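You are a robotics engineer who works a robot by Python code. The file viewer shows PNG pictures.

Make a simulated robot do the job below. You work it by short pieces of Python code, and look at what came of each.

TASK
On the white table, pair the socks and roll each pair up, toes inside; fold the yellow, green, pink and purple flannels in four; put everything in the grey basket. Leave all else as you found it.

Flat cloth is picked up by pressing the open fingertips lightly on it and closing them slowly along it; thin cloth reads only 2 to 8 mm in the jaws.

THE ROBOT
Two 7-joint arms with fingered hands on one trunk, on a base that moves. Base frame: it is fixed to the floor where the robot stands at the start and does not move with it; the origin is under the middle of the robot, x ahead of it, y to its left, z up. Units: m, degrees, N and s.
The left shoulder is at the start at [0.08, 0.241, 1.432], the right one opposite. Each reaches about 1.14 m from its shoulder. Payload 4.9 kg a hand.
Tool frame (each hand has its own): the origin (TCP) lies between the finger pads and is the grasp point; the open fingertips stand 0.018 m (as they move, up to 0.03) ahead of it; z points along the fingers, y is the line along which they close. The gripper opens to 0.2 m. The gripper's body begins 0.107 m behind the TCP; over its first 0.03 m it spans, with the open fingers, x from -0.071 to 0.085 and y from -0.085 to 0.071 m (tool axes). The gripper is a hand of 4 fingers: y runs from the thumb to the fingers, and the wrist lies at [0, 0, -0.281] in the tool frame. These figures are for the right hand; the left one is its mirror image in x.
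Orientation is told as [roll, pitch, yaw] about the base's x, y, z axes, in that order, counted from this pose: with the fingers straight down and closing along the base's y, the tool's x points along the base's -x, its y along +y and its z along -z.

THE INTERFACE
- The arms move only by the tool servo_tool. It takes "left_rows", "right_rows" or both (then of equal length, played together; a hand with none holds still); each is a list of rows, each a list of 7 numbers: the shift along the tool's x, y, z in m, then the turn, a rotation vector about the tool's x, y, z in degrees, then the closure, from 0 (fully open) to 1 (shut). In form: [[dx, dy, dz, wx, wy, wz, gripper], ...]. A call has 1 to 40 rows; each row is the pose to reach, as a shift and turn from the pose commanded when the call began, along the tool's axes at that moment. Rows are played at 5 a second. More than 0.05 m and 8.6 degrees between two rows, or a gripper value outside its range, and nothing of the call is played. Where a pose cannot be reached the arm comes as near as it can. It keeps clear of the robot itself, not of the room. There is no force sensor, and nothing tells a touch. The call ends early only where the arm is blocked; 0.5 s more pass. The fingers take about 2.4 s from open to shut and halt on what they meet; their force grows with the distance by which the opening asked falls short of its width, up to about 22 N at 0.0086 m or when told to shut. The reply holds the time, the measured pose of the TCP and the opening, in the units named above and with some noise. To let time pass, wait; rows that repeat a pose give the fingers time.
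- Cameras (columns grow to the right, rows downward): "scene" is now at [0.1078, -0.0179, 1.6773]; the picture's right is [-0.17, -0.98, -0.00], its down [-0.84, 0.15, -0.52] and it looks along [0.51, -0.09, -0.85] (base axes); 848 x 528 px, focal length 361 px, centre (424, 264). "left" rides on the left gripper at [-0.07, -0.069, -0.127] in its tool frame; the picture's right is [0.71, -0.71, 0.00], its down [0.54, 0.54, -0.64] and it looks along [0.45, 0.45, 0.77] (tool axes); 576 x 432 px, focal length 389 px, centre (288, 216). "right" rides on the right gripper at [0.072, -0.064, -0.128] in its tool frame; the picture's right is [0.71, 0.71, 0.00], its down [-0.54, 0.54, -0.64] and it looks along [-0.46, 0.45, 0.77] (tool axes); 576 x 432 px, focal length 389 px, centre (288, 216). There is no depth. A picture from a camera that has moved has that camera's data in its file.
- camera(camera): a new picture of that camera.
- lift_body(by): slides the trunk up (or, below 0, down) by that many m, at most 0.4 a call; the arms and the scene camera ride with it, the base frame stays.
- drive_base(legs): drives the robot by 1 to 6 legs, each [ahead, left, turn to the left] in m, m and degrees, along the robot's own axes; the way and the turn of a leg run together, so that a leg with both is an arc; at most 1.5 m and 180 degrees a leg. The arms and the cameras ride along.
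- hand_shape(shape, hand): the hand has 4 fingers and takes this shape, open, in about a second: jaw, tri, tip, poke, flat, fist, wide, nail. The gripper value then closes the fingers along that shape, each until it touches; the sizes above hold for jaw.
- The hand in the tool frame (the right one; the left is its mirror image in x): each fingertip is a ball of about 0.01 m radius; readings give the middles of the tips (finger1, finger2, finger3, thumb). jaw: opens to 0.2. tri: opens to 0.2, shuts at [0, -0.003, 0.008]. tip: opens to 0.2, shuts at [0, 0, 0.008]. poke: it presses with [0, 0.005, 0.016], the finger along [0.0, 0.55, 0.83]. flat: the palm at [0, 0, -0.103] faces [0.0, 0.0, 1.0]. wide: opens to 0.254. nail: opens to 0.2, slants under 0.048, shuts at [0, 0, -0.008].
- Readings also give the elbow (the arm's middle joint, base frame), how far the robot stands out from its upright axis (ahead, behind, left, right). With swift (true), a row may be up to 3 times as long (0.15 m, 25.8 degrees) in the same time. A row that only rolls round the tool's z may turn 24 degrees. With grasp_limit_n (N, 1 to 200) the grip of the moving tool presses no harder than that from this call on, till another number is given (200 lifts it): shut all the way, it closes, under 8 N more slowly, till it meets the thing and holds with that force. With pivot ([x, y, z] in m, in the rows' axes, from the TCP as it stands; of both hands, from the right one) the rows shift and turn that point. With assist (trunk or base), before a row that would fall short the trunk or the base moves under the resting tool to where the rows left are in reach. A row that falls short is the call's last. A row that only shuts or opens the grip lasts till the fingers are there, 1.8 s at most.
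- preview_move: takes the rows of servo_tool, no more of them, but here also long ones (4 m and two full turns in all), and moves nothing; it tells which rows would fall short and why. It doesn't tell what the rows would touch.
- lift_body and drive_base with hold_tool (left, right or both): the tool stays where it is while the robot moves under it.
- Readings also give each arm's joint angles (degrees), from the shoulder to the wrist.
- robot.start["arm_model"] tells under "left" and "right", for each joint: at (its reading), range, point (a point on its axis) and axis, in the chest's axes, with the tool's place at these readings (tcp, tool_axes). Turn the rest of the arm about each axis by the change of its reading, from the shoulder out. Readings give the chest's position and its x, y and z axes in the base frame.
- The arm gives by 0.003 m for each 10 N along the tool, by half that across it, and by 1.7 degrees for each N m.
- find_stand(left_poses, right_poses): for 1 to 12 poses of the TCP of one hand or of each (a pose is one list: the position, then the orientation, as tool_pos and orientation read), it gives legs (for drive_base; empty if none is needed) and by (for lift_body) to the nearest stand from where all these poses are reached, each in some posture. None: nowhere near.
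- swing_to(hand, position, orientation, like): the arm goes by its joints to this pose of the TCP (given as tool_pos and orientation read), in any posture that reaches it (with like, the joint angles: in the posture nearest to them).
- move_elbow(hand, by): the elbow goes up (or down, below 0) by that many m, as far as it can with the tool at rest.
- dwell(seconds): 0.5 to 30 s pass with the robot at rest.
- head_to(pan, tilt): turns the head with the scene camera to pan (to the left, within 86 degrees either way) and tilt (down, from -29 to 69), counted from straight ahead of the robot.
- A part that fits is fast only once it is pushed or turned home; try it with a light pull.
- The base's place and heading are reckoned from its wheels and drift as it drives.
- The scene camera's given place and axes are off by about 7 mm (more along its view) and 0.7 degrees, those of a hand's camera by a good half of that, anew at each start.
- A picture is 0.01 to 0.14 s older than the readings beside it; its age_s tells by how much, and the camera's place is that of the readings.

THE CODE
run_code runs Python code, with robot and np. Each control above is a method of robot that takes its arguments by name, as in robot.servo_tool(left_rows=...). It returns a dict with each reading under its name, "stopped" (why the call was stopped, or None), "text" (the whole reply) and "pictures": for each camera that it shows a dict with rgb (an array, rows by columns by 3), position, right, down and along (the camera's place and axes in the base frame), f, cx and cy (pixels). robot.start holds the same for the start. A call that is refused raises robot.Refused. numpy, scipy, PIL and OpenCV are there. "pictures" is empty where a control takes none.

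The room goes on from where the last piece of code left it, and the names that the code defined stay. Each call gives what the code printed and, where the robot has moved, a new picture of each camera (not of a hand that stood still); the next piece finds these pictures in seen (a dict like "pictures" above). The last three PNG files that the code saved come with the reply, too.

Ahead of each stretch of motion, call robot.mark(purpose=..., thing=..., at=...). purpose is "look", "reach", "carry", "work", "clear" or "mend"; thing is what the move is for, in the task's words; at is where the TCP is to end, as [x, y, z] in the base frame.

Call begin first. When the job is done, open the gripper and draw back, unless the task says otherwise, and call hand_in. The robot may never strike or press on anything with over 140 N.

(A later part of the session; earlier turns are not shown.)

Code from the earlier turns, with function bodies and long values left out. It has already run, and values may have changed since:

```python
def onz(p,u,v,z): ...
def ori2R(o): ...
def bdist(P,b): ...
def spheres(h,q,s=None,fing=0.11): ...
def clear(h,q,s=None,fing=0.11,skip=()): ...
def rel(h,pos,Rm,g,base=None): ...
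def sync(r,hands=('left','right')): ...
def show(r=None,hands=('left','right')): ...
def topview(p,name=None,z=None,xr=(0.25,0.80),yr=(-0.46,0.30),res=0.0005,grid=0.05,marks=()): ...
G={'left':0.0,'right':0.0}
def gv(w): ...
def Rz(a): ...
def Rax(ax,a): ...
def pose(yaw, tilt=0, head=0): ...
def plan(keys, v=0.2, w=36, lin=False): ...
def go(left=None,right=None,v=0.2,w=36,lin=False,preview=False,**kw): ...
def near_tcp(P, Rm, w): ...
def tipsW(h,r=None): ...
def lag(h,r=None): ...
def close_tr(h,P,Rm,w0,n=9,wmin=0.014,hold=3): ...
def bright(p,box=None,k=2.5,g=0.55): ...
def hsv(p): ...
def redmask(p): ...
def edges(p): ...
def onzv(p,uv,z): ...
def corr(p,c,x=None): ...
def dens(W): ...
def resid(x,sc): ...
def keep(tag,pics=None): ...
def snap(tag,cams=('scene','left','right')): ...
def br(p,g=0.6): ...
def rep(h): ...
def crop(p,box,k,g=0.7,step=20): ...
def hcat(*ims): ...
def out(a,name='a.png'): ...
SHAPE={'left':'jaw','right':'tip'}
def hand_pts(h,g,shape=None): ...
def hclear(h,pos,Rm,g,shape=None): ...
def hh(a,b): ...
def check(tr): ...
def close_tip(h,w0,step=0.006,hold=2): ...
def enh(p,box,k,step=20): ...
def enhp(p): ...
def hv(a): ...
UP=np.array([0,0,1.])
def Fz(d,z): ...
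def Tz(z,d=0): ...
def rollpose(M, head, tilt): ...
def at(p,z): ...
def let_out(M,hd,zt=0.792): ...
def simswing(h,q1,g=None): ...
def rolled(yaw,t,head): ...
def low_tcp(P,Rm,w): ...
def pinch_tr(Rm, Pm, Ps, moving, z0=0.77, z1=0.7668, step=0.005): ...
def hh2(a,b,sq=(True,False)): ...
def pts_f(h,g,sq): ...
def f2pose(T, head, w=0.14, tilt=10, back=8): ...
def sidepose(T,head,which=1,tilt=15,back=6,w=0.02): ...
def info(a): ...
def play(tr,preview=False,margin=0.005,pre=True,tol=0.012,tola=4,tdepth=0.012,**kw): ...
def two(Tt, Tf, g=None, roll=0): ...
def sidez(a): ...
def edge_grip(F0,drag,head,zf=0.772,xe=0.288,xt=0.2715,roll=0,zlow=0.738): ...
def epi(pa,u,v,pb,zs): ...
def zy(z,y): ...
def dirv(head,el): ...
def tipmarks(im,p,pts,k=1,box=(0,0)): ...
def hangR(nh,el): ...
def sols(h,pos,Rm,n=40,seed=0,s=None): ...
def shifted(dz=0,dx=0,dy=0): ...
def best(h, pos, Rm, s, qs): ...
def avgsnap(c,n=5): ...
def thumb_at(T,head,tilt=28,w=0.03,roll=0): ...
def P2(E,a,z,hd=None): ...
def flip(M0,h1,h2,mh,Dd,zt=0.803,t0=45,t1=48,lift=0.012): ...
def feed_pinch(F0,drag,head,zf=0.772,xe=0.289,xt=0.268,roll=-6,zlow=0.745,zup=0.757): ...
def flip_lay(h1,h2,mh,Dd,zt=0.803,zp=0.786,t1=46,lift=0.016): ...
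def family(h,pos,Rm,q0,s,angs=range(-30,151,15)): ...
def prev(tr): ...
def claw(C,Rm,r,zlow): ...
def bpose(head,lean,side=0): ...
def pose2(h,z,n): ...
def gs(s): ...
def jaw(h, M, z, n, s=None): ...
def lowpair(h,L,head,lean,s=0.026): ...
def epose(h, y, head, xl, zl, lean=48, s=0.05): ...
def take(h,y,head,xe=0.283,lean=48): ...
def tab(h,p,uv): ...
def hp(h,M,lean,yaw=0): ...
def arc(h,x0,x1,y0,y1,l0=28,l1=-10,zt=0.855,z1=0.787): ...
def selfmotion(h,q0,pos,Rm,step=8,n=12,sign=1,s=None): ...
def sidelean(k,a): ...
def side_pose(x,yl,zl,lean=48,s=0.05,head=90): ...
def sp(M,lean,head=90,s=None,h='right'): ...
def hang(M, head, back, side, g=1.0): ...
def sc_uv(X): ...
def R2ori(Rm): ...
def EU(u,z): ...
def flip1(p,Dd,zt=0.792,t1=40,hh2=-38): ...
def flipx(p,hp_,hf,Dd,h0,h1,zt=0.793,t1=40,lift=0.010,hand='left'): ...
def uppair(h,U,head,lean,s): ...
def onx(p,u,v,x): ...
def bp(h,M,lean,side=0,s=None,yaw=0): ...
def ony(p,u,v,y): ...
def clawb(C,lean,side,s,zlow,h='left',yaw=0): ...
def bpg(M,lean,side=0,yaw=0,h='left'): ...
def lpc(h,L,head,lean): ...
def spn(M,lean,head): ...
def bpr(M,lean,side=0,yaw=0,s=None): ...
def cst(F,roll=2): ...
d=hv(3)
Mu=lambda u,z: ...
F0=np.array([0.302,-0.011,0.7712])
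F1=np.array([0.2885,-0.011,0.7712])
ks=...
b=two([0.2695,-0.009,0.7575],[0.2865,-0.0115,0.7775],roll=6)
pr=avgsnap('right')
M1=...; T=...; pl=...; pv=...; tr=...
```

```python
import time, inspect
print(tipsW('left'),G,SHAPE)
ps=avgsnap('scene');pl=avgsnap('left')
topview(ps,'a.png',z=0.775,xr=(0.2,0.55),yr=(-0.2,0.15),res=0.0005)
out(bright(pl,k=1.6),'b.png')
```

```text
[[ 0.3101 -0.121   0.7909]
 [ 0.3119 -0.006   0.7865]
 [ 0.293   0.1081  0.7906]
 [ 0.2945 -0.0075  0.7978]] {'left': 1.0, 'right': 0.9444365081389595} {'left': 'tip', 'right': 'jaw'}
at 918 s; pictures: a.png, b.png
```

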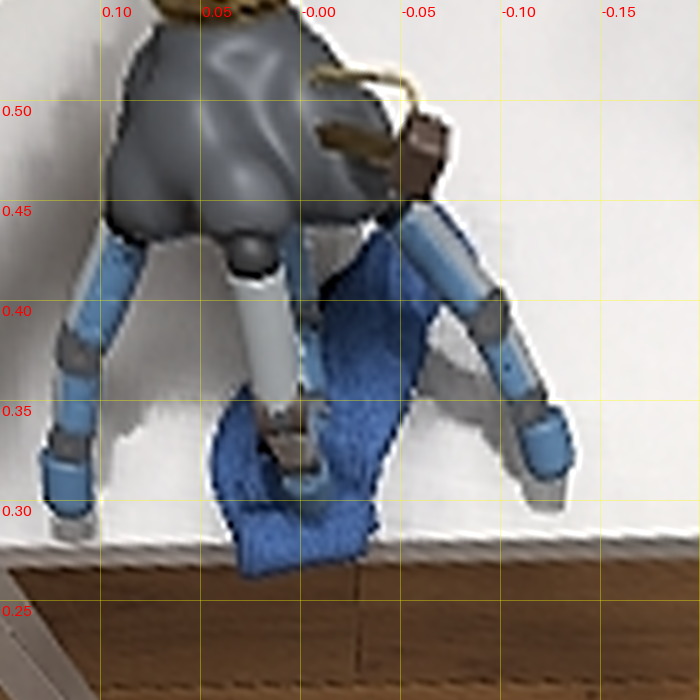

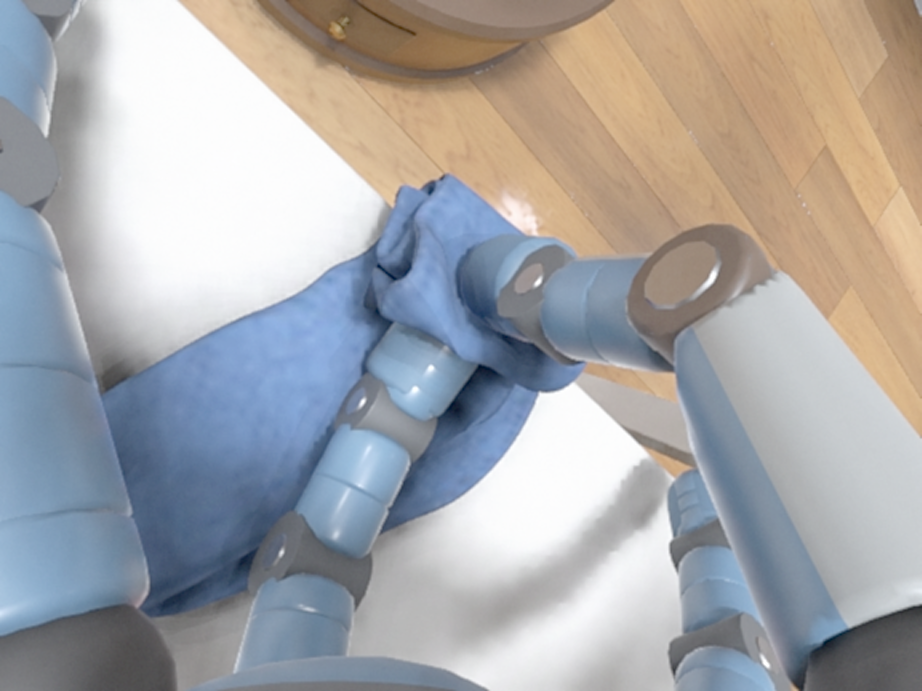

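```python
import linecache
ks=list(linecache.cache.keys());print(len(ks),ks[-5:])
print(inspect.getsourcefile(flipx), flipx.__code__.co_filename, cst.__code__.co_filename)
```

```text
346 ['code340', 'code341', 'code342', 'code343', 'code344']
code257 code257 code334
at 918 s; pictures: none, as the robot has not moved
```

```python
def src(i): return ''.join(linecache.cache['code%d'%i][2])
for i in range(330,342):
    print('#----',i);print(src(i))
```

```text
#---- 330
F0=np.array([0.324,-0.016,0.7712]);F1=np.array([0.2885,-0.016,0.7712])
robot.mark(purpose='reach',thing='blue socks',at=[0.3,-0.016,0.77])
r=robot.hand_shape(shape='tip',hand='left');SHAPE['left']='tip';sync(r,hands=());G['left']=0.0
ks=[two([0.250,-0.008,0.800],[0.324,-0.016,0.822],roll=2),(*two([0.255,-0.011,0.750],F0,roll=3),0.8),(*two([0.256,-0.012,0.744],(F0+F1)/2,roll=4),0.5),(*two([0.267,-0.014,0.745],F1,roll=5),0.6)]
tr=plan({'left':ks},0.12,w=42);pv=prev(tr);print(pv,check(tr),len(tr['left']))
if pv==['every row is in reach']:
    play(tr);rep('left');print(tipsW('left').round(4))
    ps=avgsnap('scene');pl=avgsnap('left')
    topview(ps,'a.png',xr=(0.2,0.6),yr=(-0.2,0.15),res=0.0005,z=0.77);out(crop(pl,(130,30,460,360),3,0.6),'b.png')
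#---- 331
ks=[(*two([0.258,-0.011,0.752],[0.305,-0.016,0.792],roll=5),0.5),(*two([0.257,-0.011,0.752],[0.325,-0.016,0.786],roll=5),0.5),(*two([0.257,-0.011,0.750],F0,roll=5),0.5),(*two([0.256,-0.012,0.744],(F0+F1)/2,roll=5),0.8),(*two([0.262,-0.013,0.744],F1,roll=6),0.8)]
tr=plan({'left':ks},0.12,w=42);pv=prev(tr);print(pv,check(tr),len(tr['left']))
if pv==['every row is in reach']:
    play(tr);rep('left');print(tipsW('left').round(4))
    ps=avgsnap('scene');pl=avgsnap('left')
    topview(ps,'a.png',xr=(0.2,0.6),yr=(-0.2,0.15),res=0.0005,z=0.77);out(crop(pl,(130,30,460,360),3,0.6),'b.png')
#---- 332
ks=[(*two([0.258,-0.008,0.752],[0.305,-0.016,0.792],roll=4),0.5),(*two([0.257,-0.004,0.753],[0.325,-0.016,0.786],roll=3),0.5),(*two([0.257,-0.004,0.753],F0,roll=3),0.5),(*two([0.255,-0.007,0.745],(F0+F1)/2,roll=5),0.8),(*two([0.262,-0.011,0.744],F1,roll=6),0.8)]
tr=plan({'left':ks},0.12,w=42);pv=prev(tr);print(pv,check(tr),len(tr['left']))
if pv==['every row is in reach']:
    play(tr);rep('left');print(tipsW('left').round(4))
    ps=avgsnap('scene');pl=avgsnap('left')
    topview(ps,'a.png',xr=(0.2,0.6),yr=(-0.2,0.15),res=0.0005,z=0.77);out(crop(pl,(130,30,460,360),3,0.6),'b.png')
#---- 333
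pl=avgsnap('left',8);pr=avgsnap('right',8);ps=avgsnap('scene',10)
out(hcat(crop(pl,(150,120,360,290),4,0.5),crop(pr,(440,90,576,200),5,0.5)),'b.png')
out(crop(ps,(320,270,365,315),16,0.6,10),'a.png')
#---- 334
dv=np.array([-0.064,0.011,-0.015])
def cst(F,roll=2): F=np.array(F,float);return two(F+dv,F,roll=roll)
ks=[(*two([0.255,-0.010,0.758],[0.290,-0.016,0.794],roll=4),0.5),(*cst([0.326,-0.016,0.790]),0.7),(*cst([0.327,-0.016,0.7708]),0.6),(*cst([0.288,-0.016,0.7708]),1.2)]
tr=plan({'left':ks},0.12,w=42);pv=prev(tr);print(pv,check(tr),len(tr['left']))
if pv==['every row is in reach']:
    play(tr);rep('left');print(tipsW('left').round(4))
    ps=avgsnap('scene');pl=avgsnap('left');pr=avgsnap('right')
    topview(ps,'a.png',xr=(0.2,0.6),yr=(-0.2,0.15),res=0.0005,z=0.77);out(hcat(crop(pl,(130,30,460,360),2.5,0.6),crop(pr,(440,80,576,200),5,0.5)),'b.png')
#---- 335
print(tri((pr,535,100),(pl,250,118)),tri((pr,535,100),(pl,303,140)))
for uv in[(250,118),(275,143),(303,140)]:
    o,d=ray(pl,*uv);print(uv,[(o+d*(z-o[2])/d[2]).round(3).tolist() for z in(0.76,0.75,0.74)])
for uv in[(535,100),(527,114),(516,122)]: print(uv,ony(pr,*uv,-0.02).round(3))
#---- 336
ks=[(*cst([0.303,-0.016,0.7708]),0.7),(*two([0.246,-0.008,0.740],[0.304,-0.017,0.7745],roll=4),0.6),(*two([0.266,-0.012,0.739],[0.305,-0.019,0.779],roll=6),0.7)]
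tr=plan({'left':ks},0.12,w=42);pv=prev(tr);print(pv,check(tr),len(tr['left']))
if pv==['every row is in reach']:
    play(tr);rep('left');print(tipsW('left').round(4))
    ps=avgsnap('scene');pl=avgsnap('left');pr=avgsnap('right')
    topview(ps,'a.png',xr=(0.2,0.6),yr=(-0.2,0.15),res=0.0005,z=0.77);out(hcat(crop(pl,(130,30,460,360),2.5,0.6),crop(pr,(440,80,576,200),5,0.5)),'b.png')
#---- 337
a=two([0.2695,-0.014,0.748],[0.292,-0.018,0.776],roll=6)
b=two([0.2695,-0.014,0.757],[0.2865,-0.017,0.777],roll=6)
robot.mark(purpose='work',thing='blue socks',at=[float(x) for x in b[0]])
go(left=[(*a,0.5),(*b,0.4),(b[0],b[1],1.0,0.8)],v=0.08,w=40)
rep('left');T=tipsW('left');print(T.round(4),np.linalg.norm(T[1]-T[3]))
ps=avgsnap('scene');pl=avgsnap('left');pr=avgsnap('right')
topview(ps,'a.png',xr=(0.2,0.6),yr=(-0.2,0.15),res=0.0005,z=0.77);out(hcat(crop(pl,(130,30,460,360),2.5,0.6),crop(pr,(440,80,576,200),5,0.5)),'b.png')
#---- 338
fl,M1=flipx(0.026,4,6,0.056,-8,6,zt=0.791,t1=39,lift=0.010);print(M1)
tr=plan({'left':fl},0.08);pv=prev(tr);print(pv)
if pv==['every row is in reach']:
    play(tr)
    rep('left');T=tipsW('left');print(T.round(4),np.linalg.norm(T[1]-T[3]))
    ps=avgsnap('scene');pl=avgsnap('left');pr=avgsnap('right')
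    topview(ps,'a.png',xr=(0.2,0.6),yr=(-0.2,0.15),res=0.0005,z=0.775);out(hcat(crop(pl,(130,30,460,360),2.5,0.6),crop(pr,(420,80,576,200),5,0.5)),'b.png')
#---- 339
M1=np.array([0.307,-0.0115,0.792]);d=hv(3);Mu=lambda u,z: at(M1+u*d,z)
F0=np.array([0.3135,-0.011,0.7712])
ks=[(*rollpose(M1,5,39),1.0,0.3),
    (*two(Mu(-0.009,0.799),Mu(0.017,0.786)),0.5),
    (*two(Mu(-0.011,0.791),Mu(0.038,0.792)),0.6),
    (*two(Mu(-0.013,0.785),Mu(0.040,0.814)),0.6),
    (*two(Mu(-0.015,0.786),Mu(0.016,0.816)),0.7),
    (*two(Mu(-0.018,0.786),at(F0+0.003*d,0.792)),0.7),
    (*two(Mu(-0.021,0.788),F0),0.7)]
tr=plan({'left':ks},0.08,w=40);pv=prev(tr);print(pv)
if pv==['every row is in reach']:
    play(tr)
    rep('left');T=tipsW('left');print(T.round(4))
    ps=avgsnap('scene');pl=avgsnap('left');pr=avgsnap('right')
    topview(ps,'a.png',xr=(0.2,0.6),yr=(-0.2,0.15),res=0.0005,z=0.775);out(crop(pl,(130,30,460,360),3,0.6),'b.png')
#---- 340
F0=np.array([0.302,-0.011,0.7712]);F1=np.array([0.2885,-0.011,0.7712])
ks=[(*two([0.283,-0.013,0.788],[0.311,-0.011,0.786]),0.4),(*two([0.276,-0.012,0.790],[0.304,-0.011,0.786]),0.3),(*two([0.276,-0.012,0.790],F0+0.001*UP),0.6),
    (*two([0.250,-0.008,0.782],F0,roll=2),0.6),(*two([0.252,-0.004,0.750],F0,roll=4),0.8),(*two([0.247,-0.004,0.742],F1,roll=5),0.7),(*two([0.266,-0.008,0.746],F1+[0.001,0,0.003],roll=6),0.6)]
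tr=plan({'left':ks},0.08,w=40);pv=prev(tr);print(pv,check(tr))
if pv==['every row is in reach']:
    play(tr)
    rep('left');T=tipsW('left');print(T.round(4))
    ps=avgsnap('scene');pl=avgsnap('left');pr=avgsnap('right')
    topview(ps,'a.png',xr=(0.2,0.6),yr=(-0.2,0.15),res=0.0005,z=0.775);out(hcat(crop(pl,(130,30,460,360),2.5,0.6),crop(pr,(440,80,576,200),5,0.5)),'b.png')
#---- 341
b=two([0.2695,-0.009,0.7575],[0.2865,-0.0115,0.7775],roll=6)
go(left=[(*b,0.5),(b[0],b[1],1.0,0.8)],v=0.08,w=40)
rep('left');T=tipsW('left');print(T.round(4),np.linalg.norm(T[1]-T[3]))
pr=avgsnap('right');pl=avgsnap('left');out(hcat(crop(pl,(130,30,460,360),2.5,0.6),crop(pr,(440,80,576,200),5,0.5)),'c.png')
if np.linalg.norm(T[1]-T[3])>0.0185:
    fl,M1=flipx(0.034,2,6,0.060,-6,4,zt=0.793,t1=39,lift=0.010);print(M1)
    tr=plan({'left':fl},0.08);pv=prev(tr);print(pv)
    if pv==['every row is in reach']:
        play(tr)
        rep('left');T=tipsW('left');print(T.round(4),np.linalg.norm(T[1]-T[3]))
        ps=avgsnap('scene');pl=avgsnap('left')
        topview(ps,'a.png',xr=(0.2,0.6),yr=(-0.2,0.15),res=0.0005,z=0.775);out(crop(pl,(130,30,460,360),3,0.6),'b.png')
at 918 s; pictures: none, as the robot has not moved
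```

```python
T=tipsW('left');M1=(T[1]+T[3])/2;d=hv(3);Mu=lambda u,z: at(M1+u*d,z)
ks=[(*rollpose(Mu(0.005,0.792),4,40),1.0,0.4),
    (*two(Mu(-0.004,0.800),Mu(0.022,0.787)),0.5),
    (*two(Mu(-0.007,0.795),Mu(0.040,0.792)),0.6),
    (*two(Mu(-0.010,0.789),Mu(0.042,0.806)),0.5),
    (*two(Mu(-0.012,0.789),Mu(0.026,0.816)),0.5)]
robot.mark(purpose='work',thing='blue socks',at=[float(x) for x in ks[-1][0]])
tr=plan({'left':ks},0.08,w=40);pv=prev(tr);print(pv)
if pv==['every row is in reach']:
    play(tr)
    rep('left');print(tipsW('left').round(4))
    ps=avgsnap('scene');pl=avgsnap('left');pr=avgsnap('right')
    topview(ps,'a.png',xr=(0.2,0.55),yr=(-0.2,0.15),res=0.0005,z=0.775);out(hcat(crop(pl,(130,30,460,360),2.5,0.6),crop(pr,(400,60,576,200),4,0.5)),'b.png')
```

```text
['every row is in reach']
near: {('left', 'table'): (0.01, 'finger', 1)}
left lag [-0.4  0.3 -0.3] tipz [0.8173 0.8157 0.816  0.7922] open 0.0297 [[-0.1429, -0.0003, -0.0107], [-0.0005, 0.0187, 0.0047], [0.1422, 0.0003, -0.0087], [-0.0001, -0.0203, 0.0059]]
[[ 0.306  -0.1493  0.8173]
 [ 0.3232 -0.0059  0.8157]
 [ 0.2932  0.1355  0.816 ]
 [ 0.2921 -0.0071  0.7922]]
at 922 s; pictures: scene, left, a.png, b.png
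```

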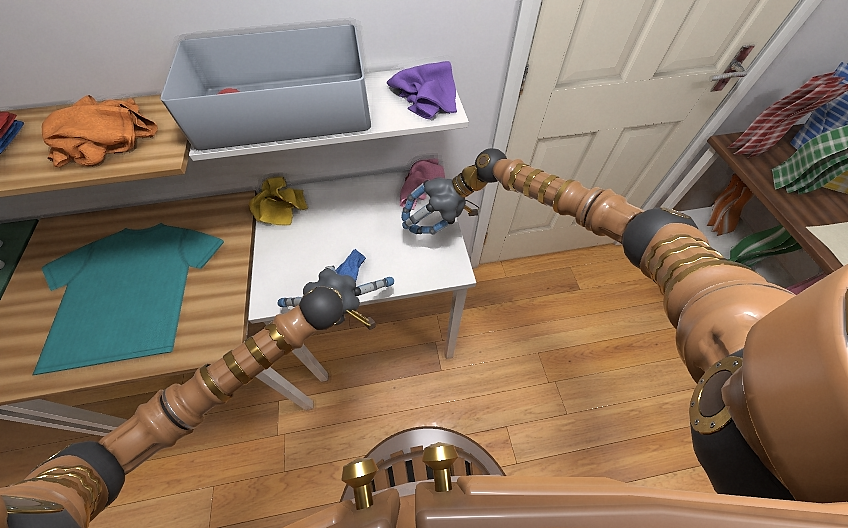

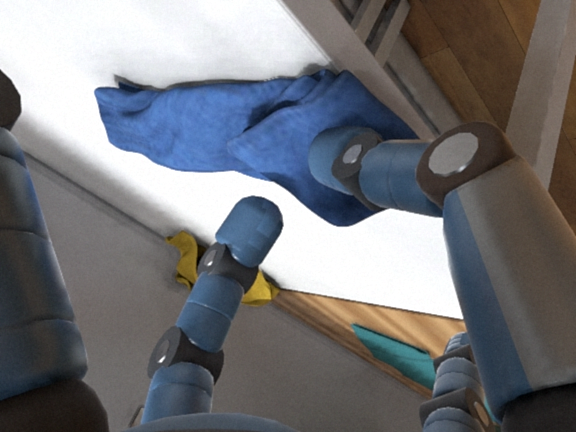

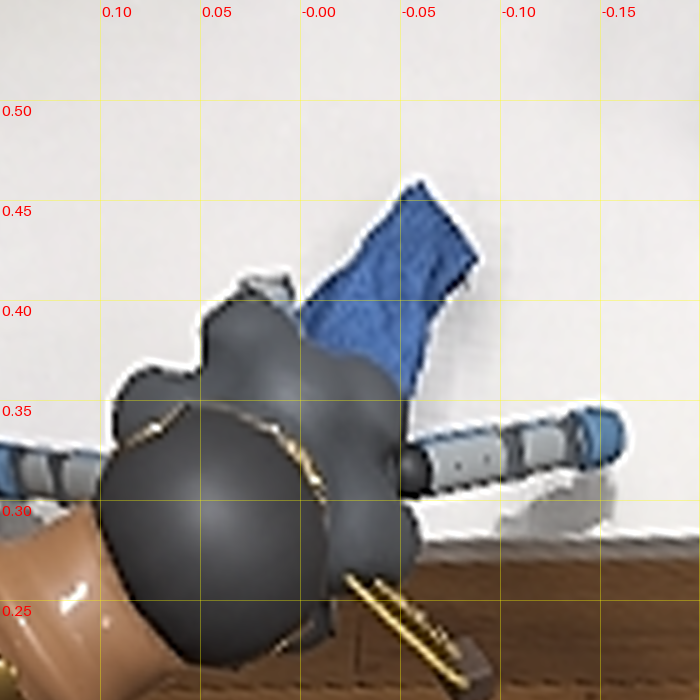

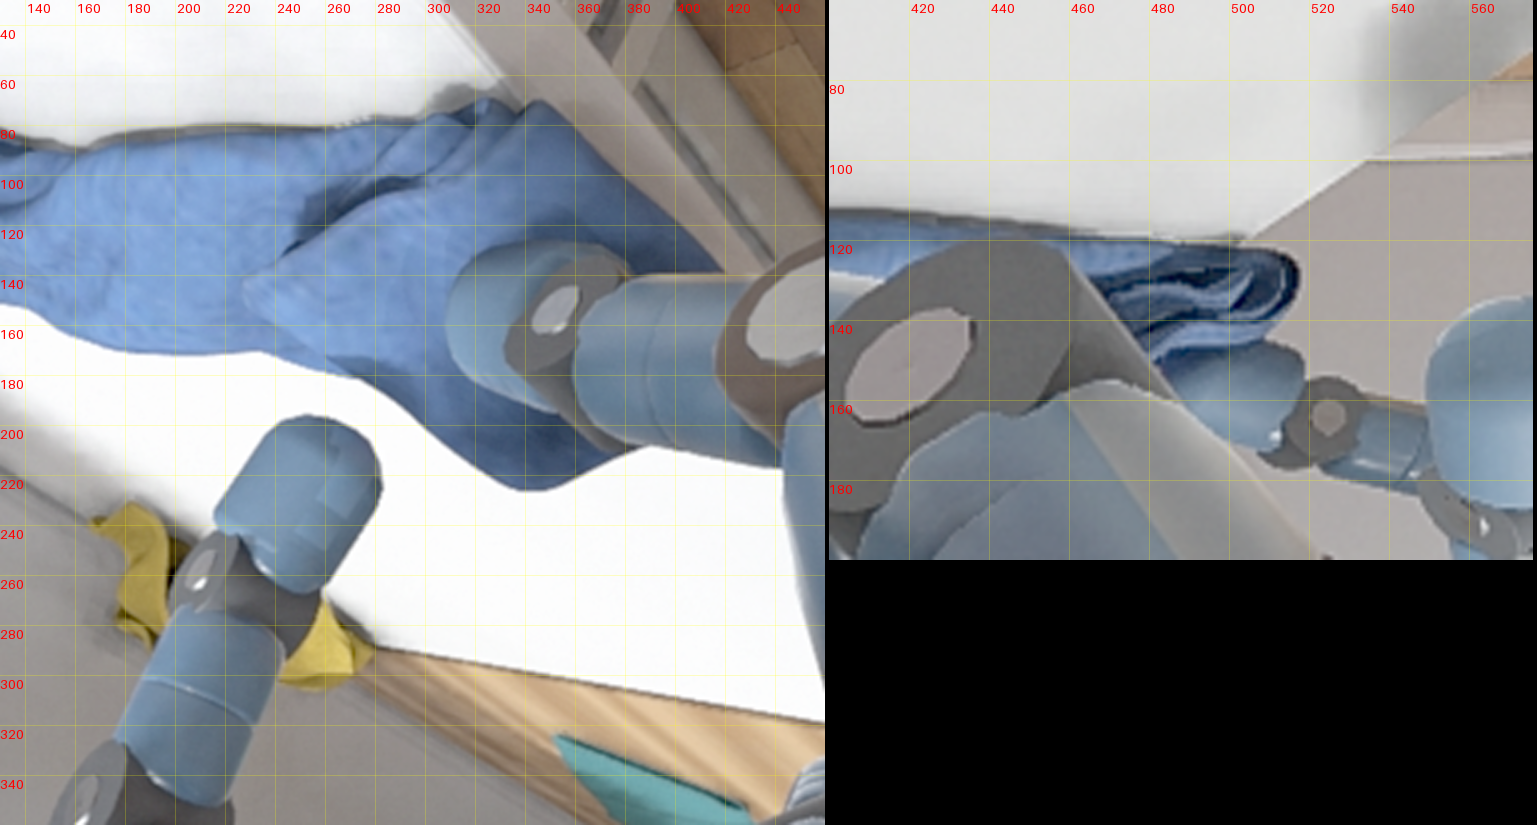

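```python
for uv in[(228,143),(250,127),(298,103),(345,70),(420,138),(340,226),(385,208),(325,70),(160,90),(170,165),(95,92),(105,140)]:
    print(uv,[(z,onz(pl,*uv,z).round(3)[:2].tolist()) for z in(0.768,0.778,0.788)])
for uv in[(518,130),(503,120),(480,148),(470,135)]: print(uv,ony(pr,*uv,-0.035).round(3))
topview(pl,'a.png',xr=(0.22,0.48),yr=(-0.12,0.08),res=0.0003,z=0.775,grid=0.02)
```

```text
(228, 143) [(0.768, [0.382, -0.016]), (0.778, [0.363, -0.022]), (0.788, [0.343, -0.029])]
(250, 127) [(0.768, [0.351, -0.02]), (0.778, [0.335, -0.026]), (0.788, [0.319, -0.032])]
(298, 103) [(0.768, [0.309, -0.022]), (0.778, [0.297, -0.028]), (0.788, [0.284, -0.034])]
(345, 70) [(0.768, [0.276, -0.027]), (0.778, [0.267, -0.033]), (0.788, [0.258, -0.038])]
(420, 138) [(0.768, [0.269, 0.014]), (0.778, [0.26, 0.005]), (0.788, [0.252, -0.004])]
(340, 226) [(0.768, [0.368, 0.078]), (0.778, [0.35, 0.063]), (0.788, [0.332, 0.047])]
(385, 208) [(0.768, [0.318, 0.061]), (0.778, [0.305, 0.047]), (0.788, [0.291, 0.033])]
(325, 70) [(0.768, [0.284, -0.031]), (0.778, [0.274, -0.036]), (0.788, [0.264, -0.041])]
(160, 90) [(0.768, [0.386, -0.063]), (0.778, [0.367, -0.065]), (0.788, [0.347, -0.067])]
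(170, 165) [(0.768, [0.474, -0.016]), (0.778, [0.446, -0.023]), (0.788, [0.418, -0.029])]
(95, 92) [(0.768, [0.447, -0.087]), (0.778, [0.422, -0.086]), (0.788, [0.397, -0.086])]
(105, 140) [(0.768, [0.519, -0.06]), (0.778, [0.487, -0.063]), (0.788, [0.455, -0.065])]
(518, 130) [ 0.28  -0.035  0.771]
(503, 120) [ 0.293 -0.035  0.761]
(480, 148) [ 0.313 -0.035  0.787]
(470, 135) [ 0.322 -0.035  0.774]
at 922 s; pictures: a.png
```

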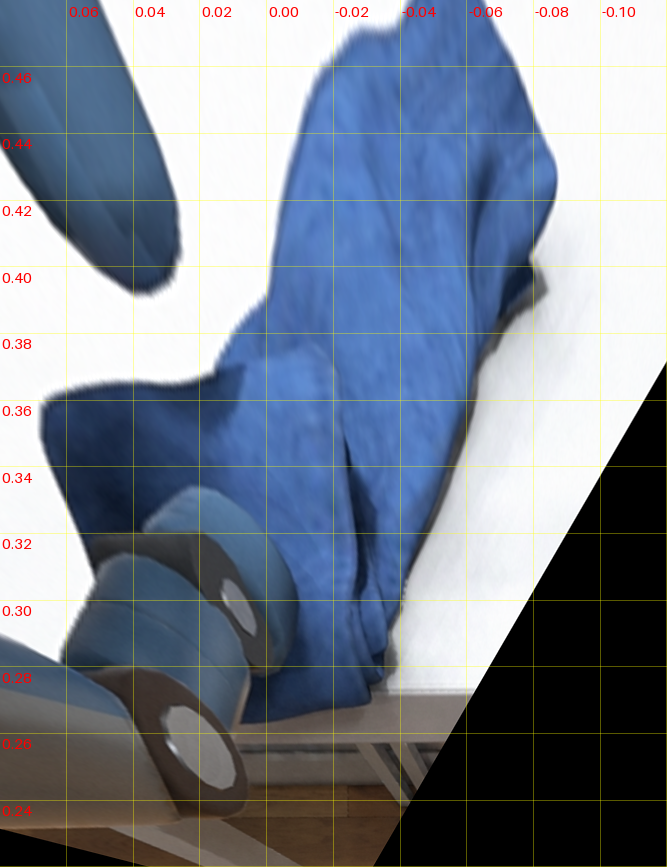

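```python
F0=np.array([0.313,-0.005,0.7725]);F1=np.array([0.289,-0.002,0.7725])
ks=[(*two([0.286,-0.006,0.790],[0.316,-0.005,0.803]),0.5),(*two([0.276,-0.004,0.793],F0+0.003*UP),0.7),(*two([0.243,0.002,0.785],F0,roll=2),0.6),(*two([0.241,0.006,0.752],F0,roll=3),0.6),(*two([0.243,0.006,0.743],(F0+F1)/2,roll=4),0.5),(*two([0.246,0.005,0.741],F1,roll=4),0.5),(*two([0.264,0.002,0.742],F1+[0,0,0.002],roll=4),0.6)]
robot.mark(purpose='work',thing='blue socks',at=[float(x) for x in ks[-1][0]])
tr=plan({'left':ks},0.08,w=40);pv=prev(tr);print(pv,len(tr['left']),check(tr))
if pv==['every row is in reach']:
    play(tr)
    rep('left');print(tipsW('left').round(4))
    ps=avgsnap('scene');pl=avgsnap('left');pr=avgsnap('right')
    topview(ps,'a.png',xr=(0.2,0.55),yr=(-0.2,0.15),res=0.0005,z=0.775);out(hcat(crop(pl,(130,30,460,360),2.5,0.6),crop(pr,(420,60,576,200),4,0.5)),'b.png')
```

```text
['every row is in reach'] 26 {('left', 'table'): (-0.007, 'side', 25)}
near: {('left', 'table'): (-0.007, 'side', 25)}
left lag [ 0.3  0.4 -0.7] tipz [0.7615 0.7785 0.7746 0.7409] open 0.0287 [[-0.1412, 0.0, -0.0083], [0.0002, 0.0273, 0.0089], [0.1438, -0.0009, -0.0106], [0.0003, -0.0207, 0.0087]]
[[ 0.2495 -0.1391  0.7615]
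 [ 0.2942 -0.0021  0.7785]
 [ 0.2764  0.1444  0.7746]
 [ 0.2647  0.0026  0.7409]]
at 928 s; pictures: scene, left, a.png, b.png
```

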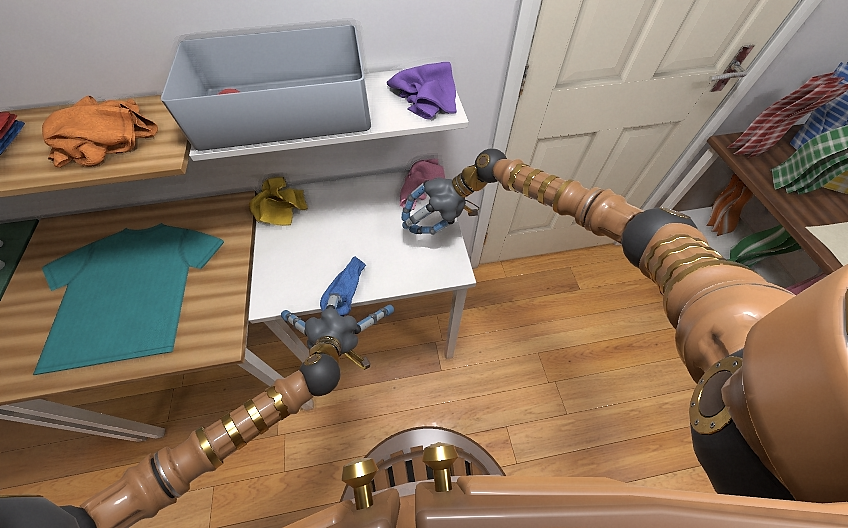

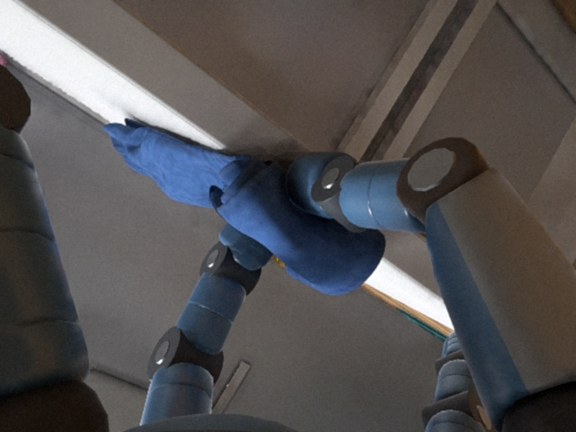

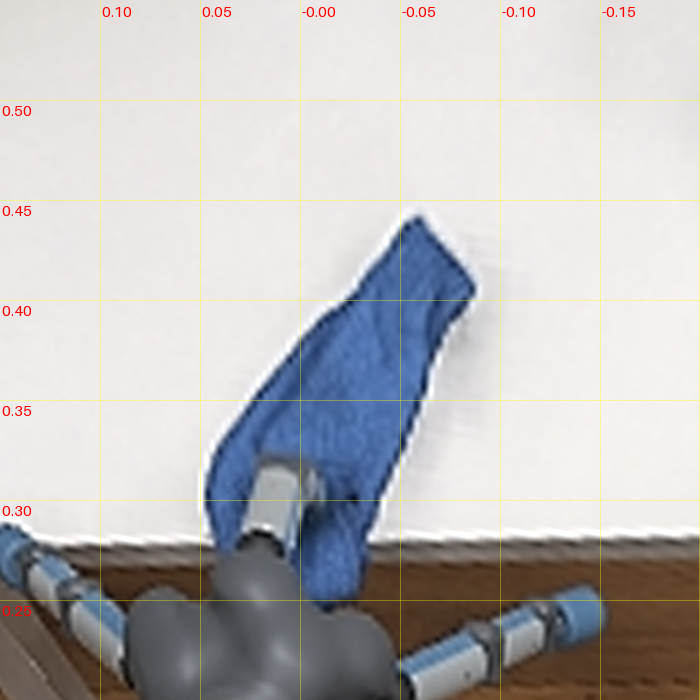

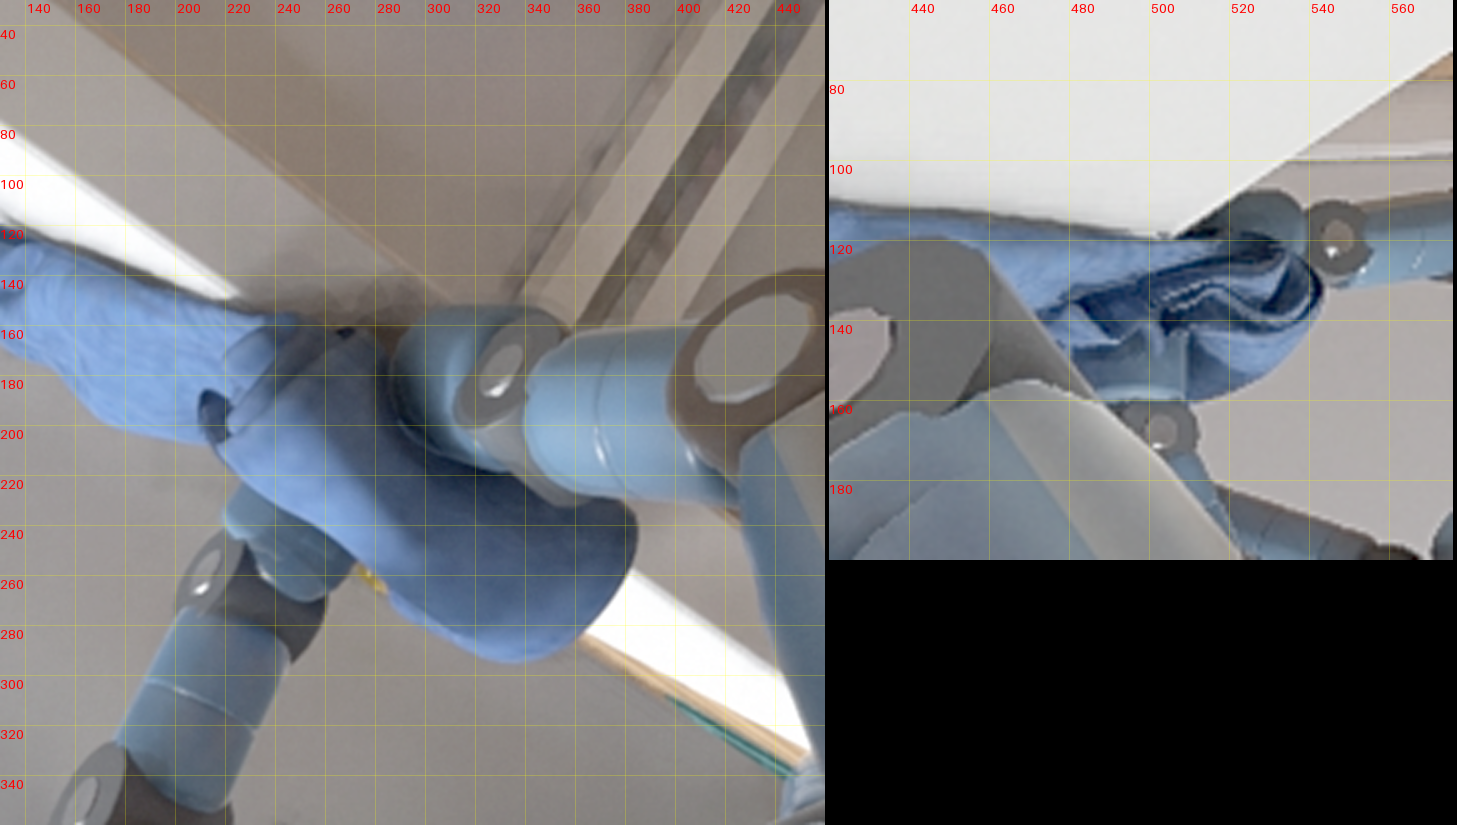

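```python
a=two([0.2655,0.002,0.751],[0.287,-0.002,0.778],roll=5)
b=two([0.267,0.0015,0.7595],[0.2845,-0.0015,0.782],roll=5)
robot.mark(purpose='work',thing='blue socks',at=[float(x) for x in b[0]])
go(left=[(*a,0.5),(*b,0.5),(b[0],b[1],1.0,0.8)],v=0.08,w=40)
rep('left');T=tipsW('left');print(T.round(4),np.linalg.norm(T[1]-T[3]))
pr=avgsnap('right');pl=avgsnap('left');out(hcat(crop(pl,(130,30,460,360),2.5,0.6),crop(pr,(440,80,576,200),5,0.5)),'c.png')
if np.linalg.norm(T[1]-T[3])>0.021:
    fl,M1=flipx(0.040,-20,-17,0.064,-10,-24,zt=0.797,t1=38,lift=0.010);print(M1)
    robot.mark(purpose='work',thing='blue socks',at=[float(x) for x in fl[-1][0]])
    tr=plan({'left':fl},0.08);pv=prev(tr);print(pv,check(tr))
    if pv==['every row is in reach']:
        play(tr)
        rep('left');T=tipsW('left');print(T.round(4),np.linalg.norm(T[1]-T[3]))
        ps=avgsnap('scene');pl=avgsnap('left');pr=avgsnap('right')
        topview(ps,'a.png',xr=(0.2,0.55),yr=(-0.2,0.15),res=0.0005,z=0.78);out(hcat(crop(pl,(130,30,460,360),2.5,0.6),crop(pr,(420,60,576,200),4,0.5)),'b.png')
```

```text
near: {('left', 'table'): (-0.004, 'side', 0)}
left lag [-0.2  0.2 -0.9] tipz [0.7645 0.7845 0.7772 0.7656] open 0.0224 [[-0.1161, -0.0002, 0.0065], [-0.0003, 0.0158, 0.0043], [0.1161, -0.0001, 0.0058], [0.0001, -0.0091, 0.0033]]
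[[ 0.2622 -0.115   0.7645]
 [ 0.2823 -0.0016  0.7845]
 [ 0.2859  0.1156  0.7772]
 [ 0.2663  0.0015  0.7656]] 0.02492328228785288
[ 0.2979 -0.0051  0.7751]
['every row is in reach'] {('left', 'table'): (0.006, 'side', 0)}
near: {('left', 'table'): (0.006, 'side', 0)}
left lag [ 0.1 -0.5 -0.4] tipz [0.7951 0.7906 0.796  0.804 ] open 0.0205 [[-0.1159, -0.0006, 0.0073], [0.0013, 0.0125, 0.0028], [0.1161, -0.0001, 0.0058], [-0.0008, -0.0112, 0.0042]]
[[ 0.2493 -0.1108  0.7951]
 [ 0.3088 -0.0089  0.7906]
 [ 0.3445  0.1008  0.796 ]
 [ 0.29   -0.0029  0.804 ]] 0.023834009314422932
at 935 s; pictures: scene, left, c.png, a.png, b.png
```

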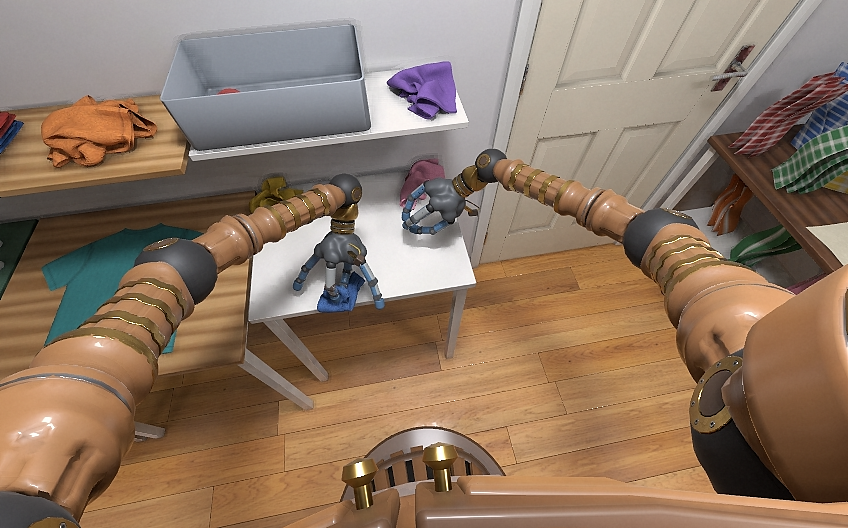

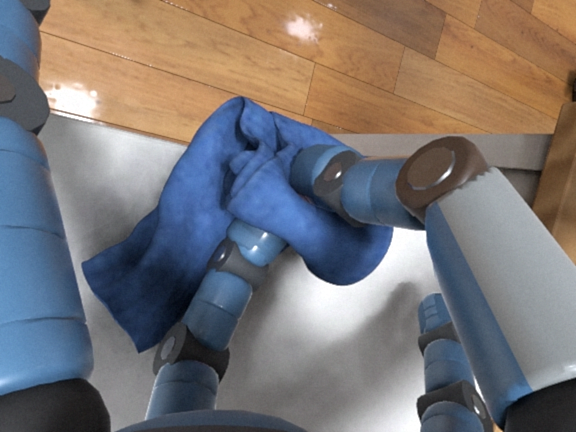

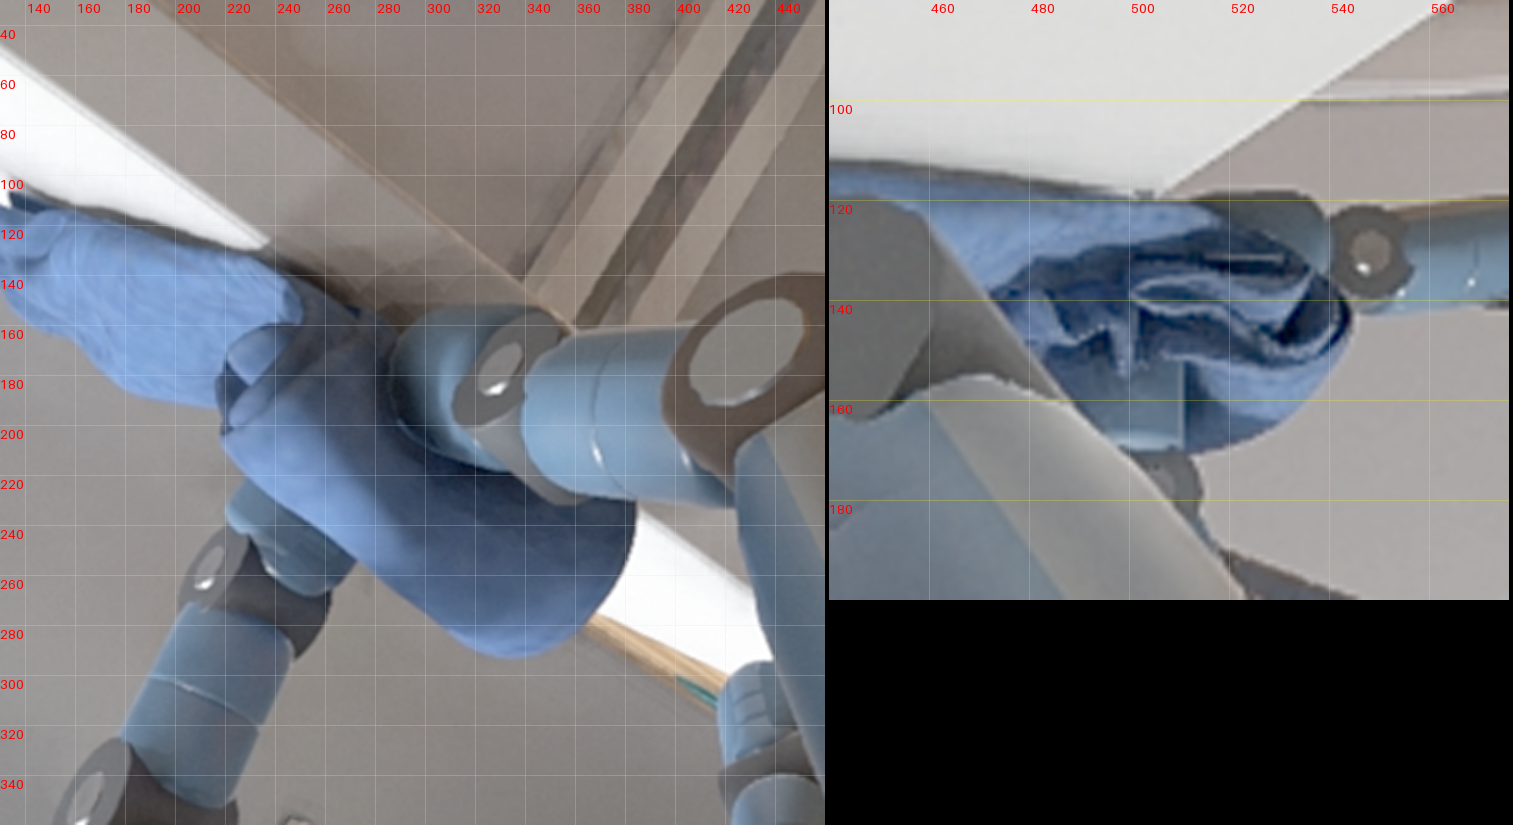

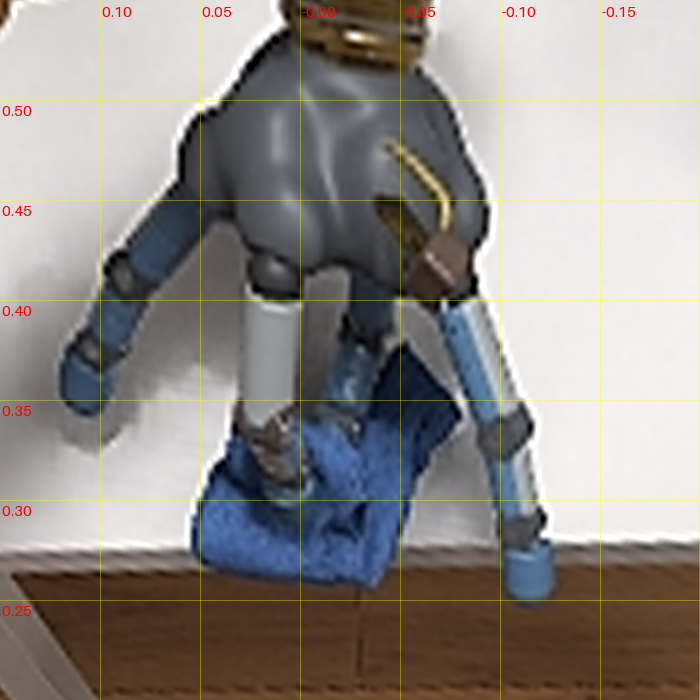

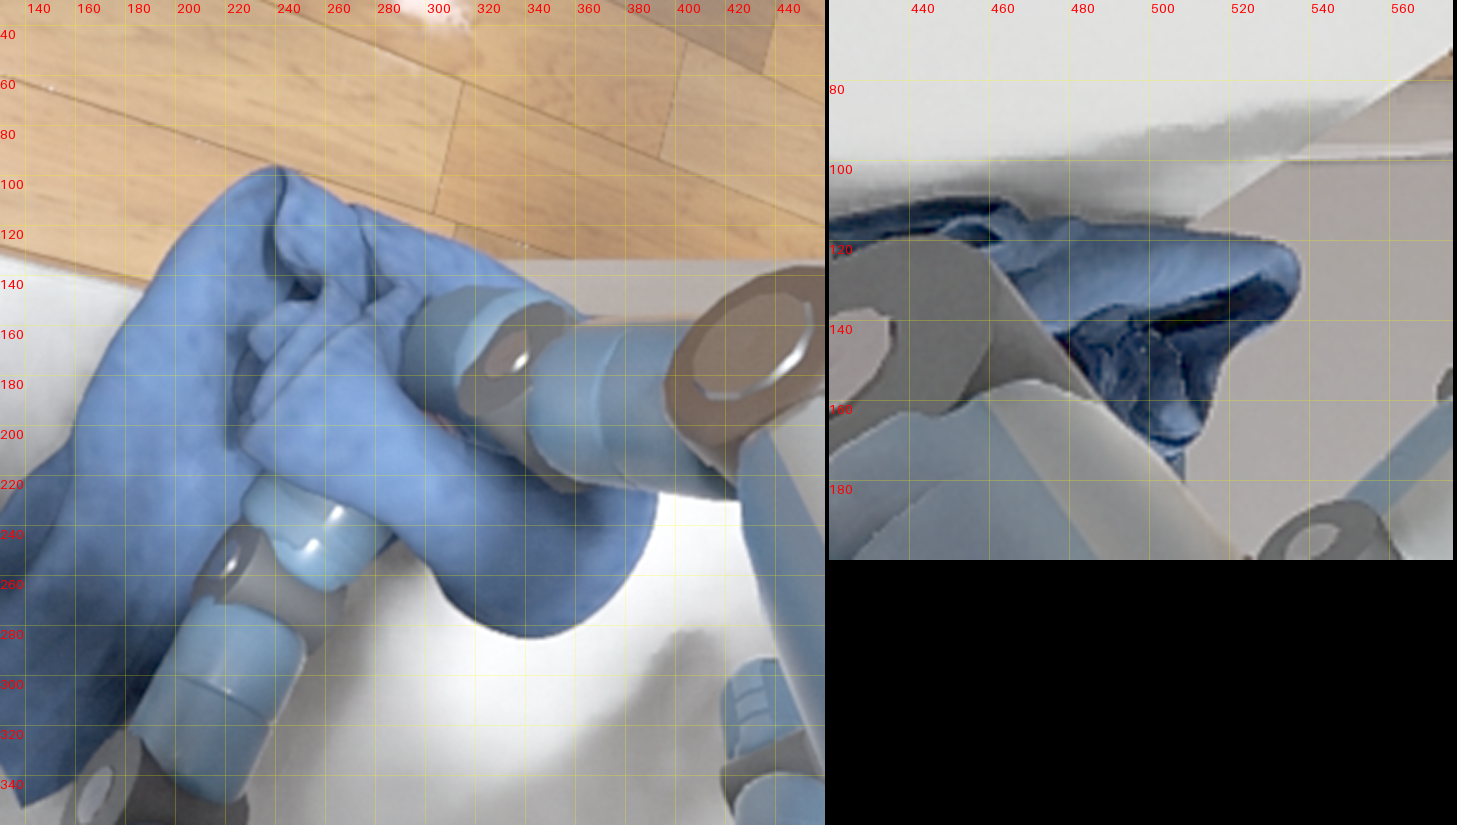

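```python
M1=np.array([0.3055,-0.018,0.795]);d=hv(-27);Mu=lambda u,z: at(M1+u*d,z)
ks=[(*rollpose(M1,-29,40),1.0,0.7),
    (*two(Mu(-0.007,0.803),Mu(0.021,0.786)),0.5),
    (*two(Mu(-0.007,0.799),Mu(0.043,0.787)),0.7),
    (*two(Mu(-0.008,0.795),Mu(0.052,0.803)),0.5),
    (*two(Mu(-0.010,0.793),Mu(0.030,0.820)),0.6)]
robot.mark(purpose='work',thing='blue socks',at=[float(x) for x in ks[-1][0]])
tr=plan({'left':ks},0.08,w=40);pv=prev(tr);print(pv,check(tr))
if pv==['every row is in reach']:
    play(tr)
    rep('left');print(tipsW('left').round(4))
    ps=avgsnap('scene');pl=avgsnap('left');pr=avgsnap('right')
    topview(ps,'a.png',xr=(0.2,0.55),yr=(-0.2,0.15),res=0.0005,z=0.775);out(hcat(crop(pl,(100,0,460,330),2.5,0.6),crop(pr,(400,60,576,200),4,0.5)),'b.png')
```

```text
['every row is in reach'] {('left', 'table'): (0.013, 'finger', 3)}
near: {('left', 'table'): (0.013, 'finger', 3)}
left lag [-0.3  0.6 -0.7] tipz [0.8125 0.8178 0.8126 0.8024] open 0.0274 [[-0.1281, 0.0005, 0.0005], [-0.0003, 0.0107, 0.0007], [0.1288, -0.0002, -0.0006], [-0.0003, -0.0145, 0.0022]]
[[ 0.2522 -0.1342  0.8125]
 [ 0.3182 -0.0244  0.8178]
 [ 0.3685  0.0949  0.8126]
 [ 0.3004 -0.0153  0.8024]]
at 939 s; pictures: scene, left, a.png, b.png
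```

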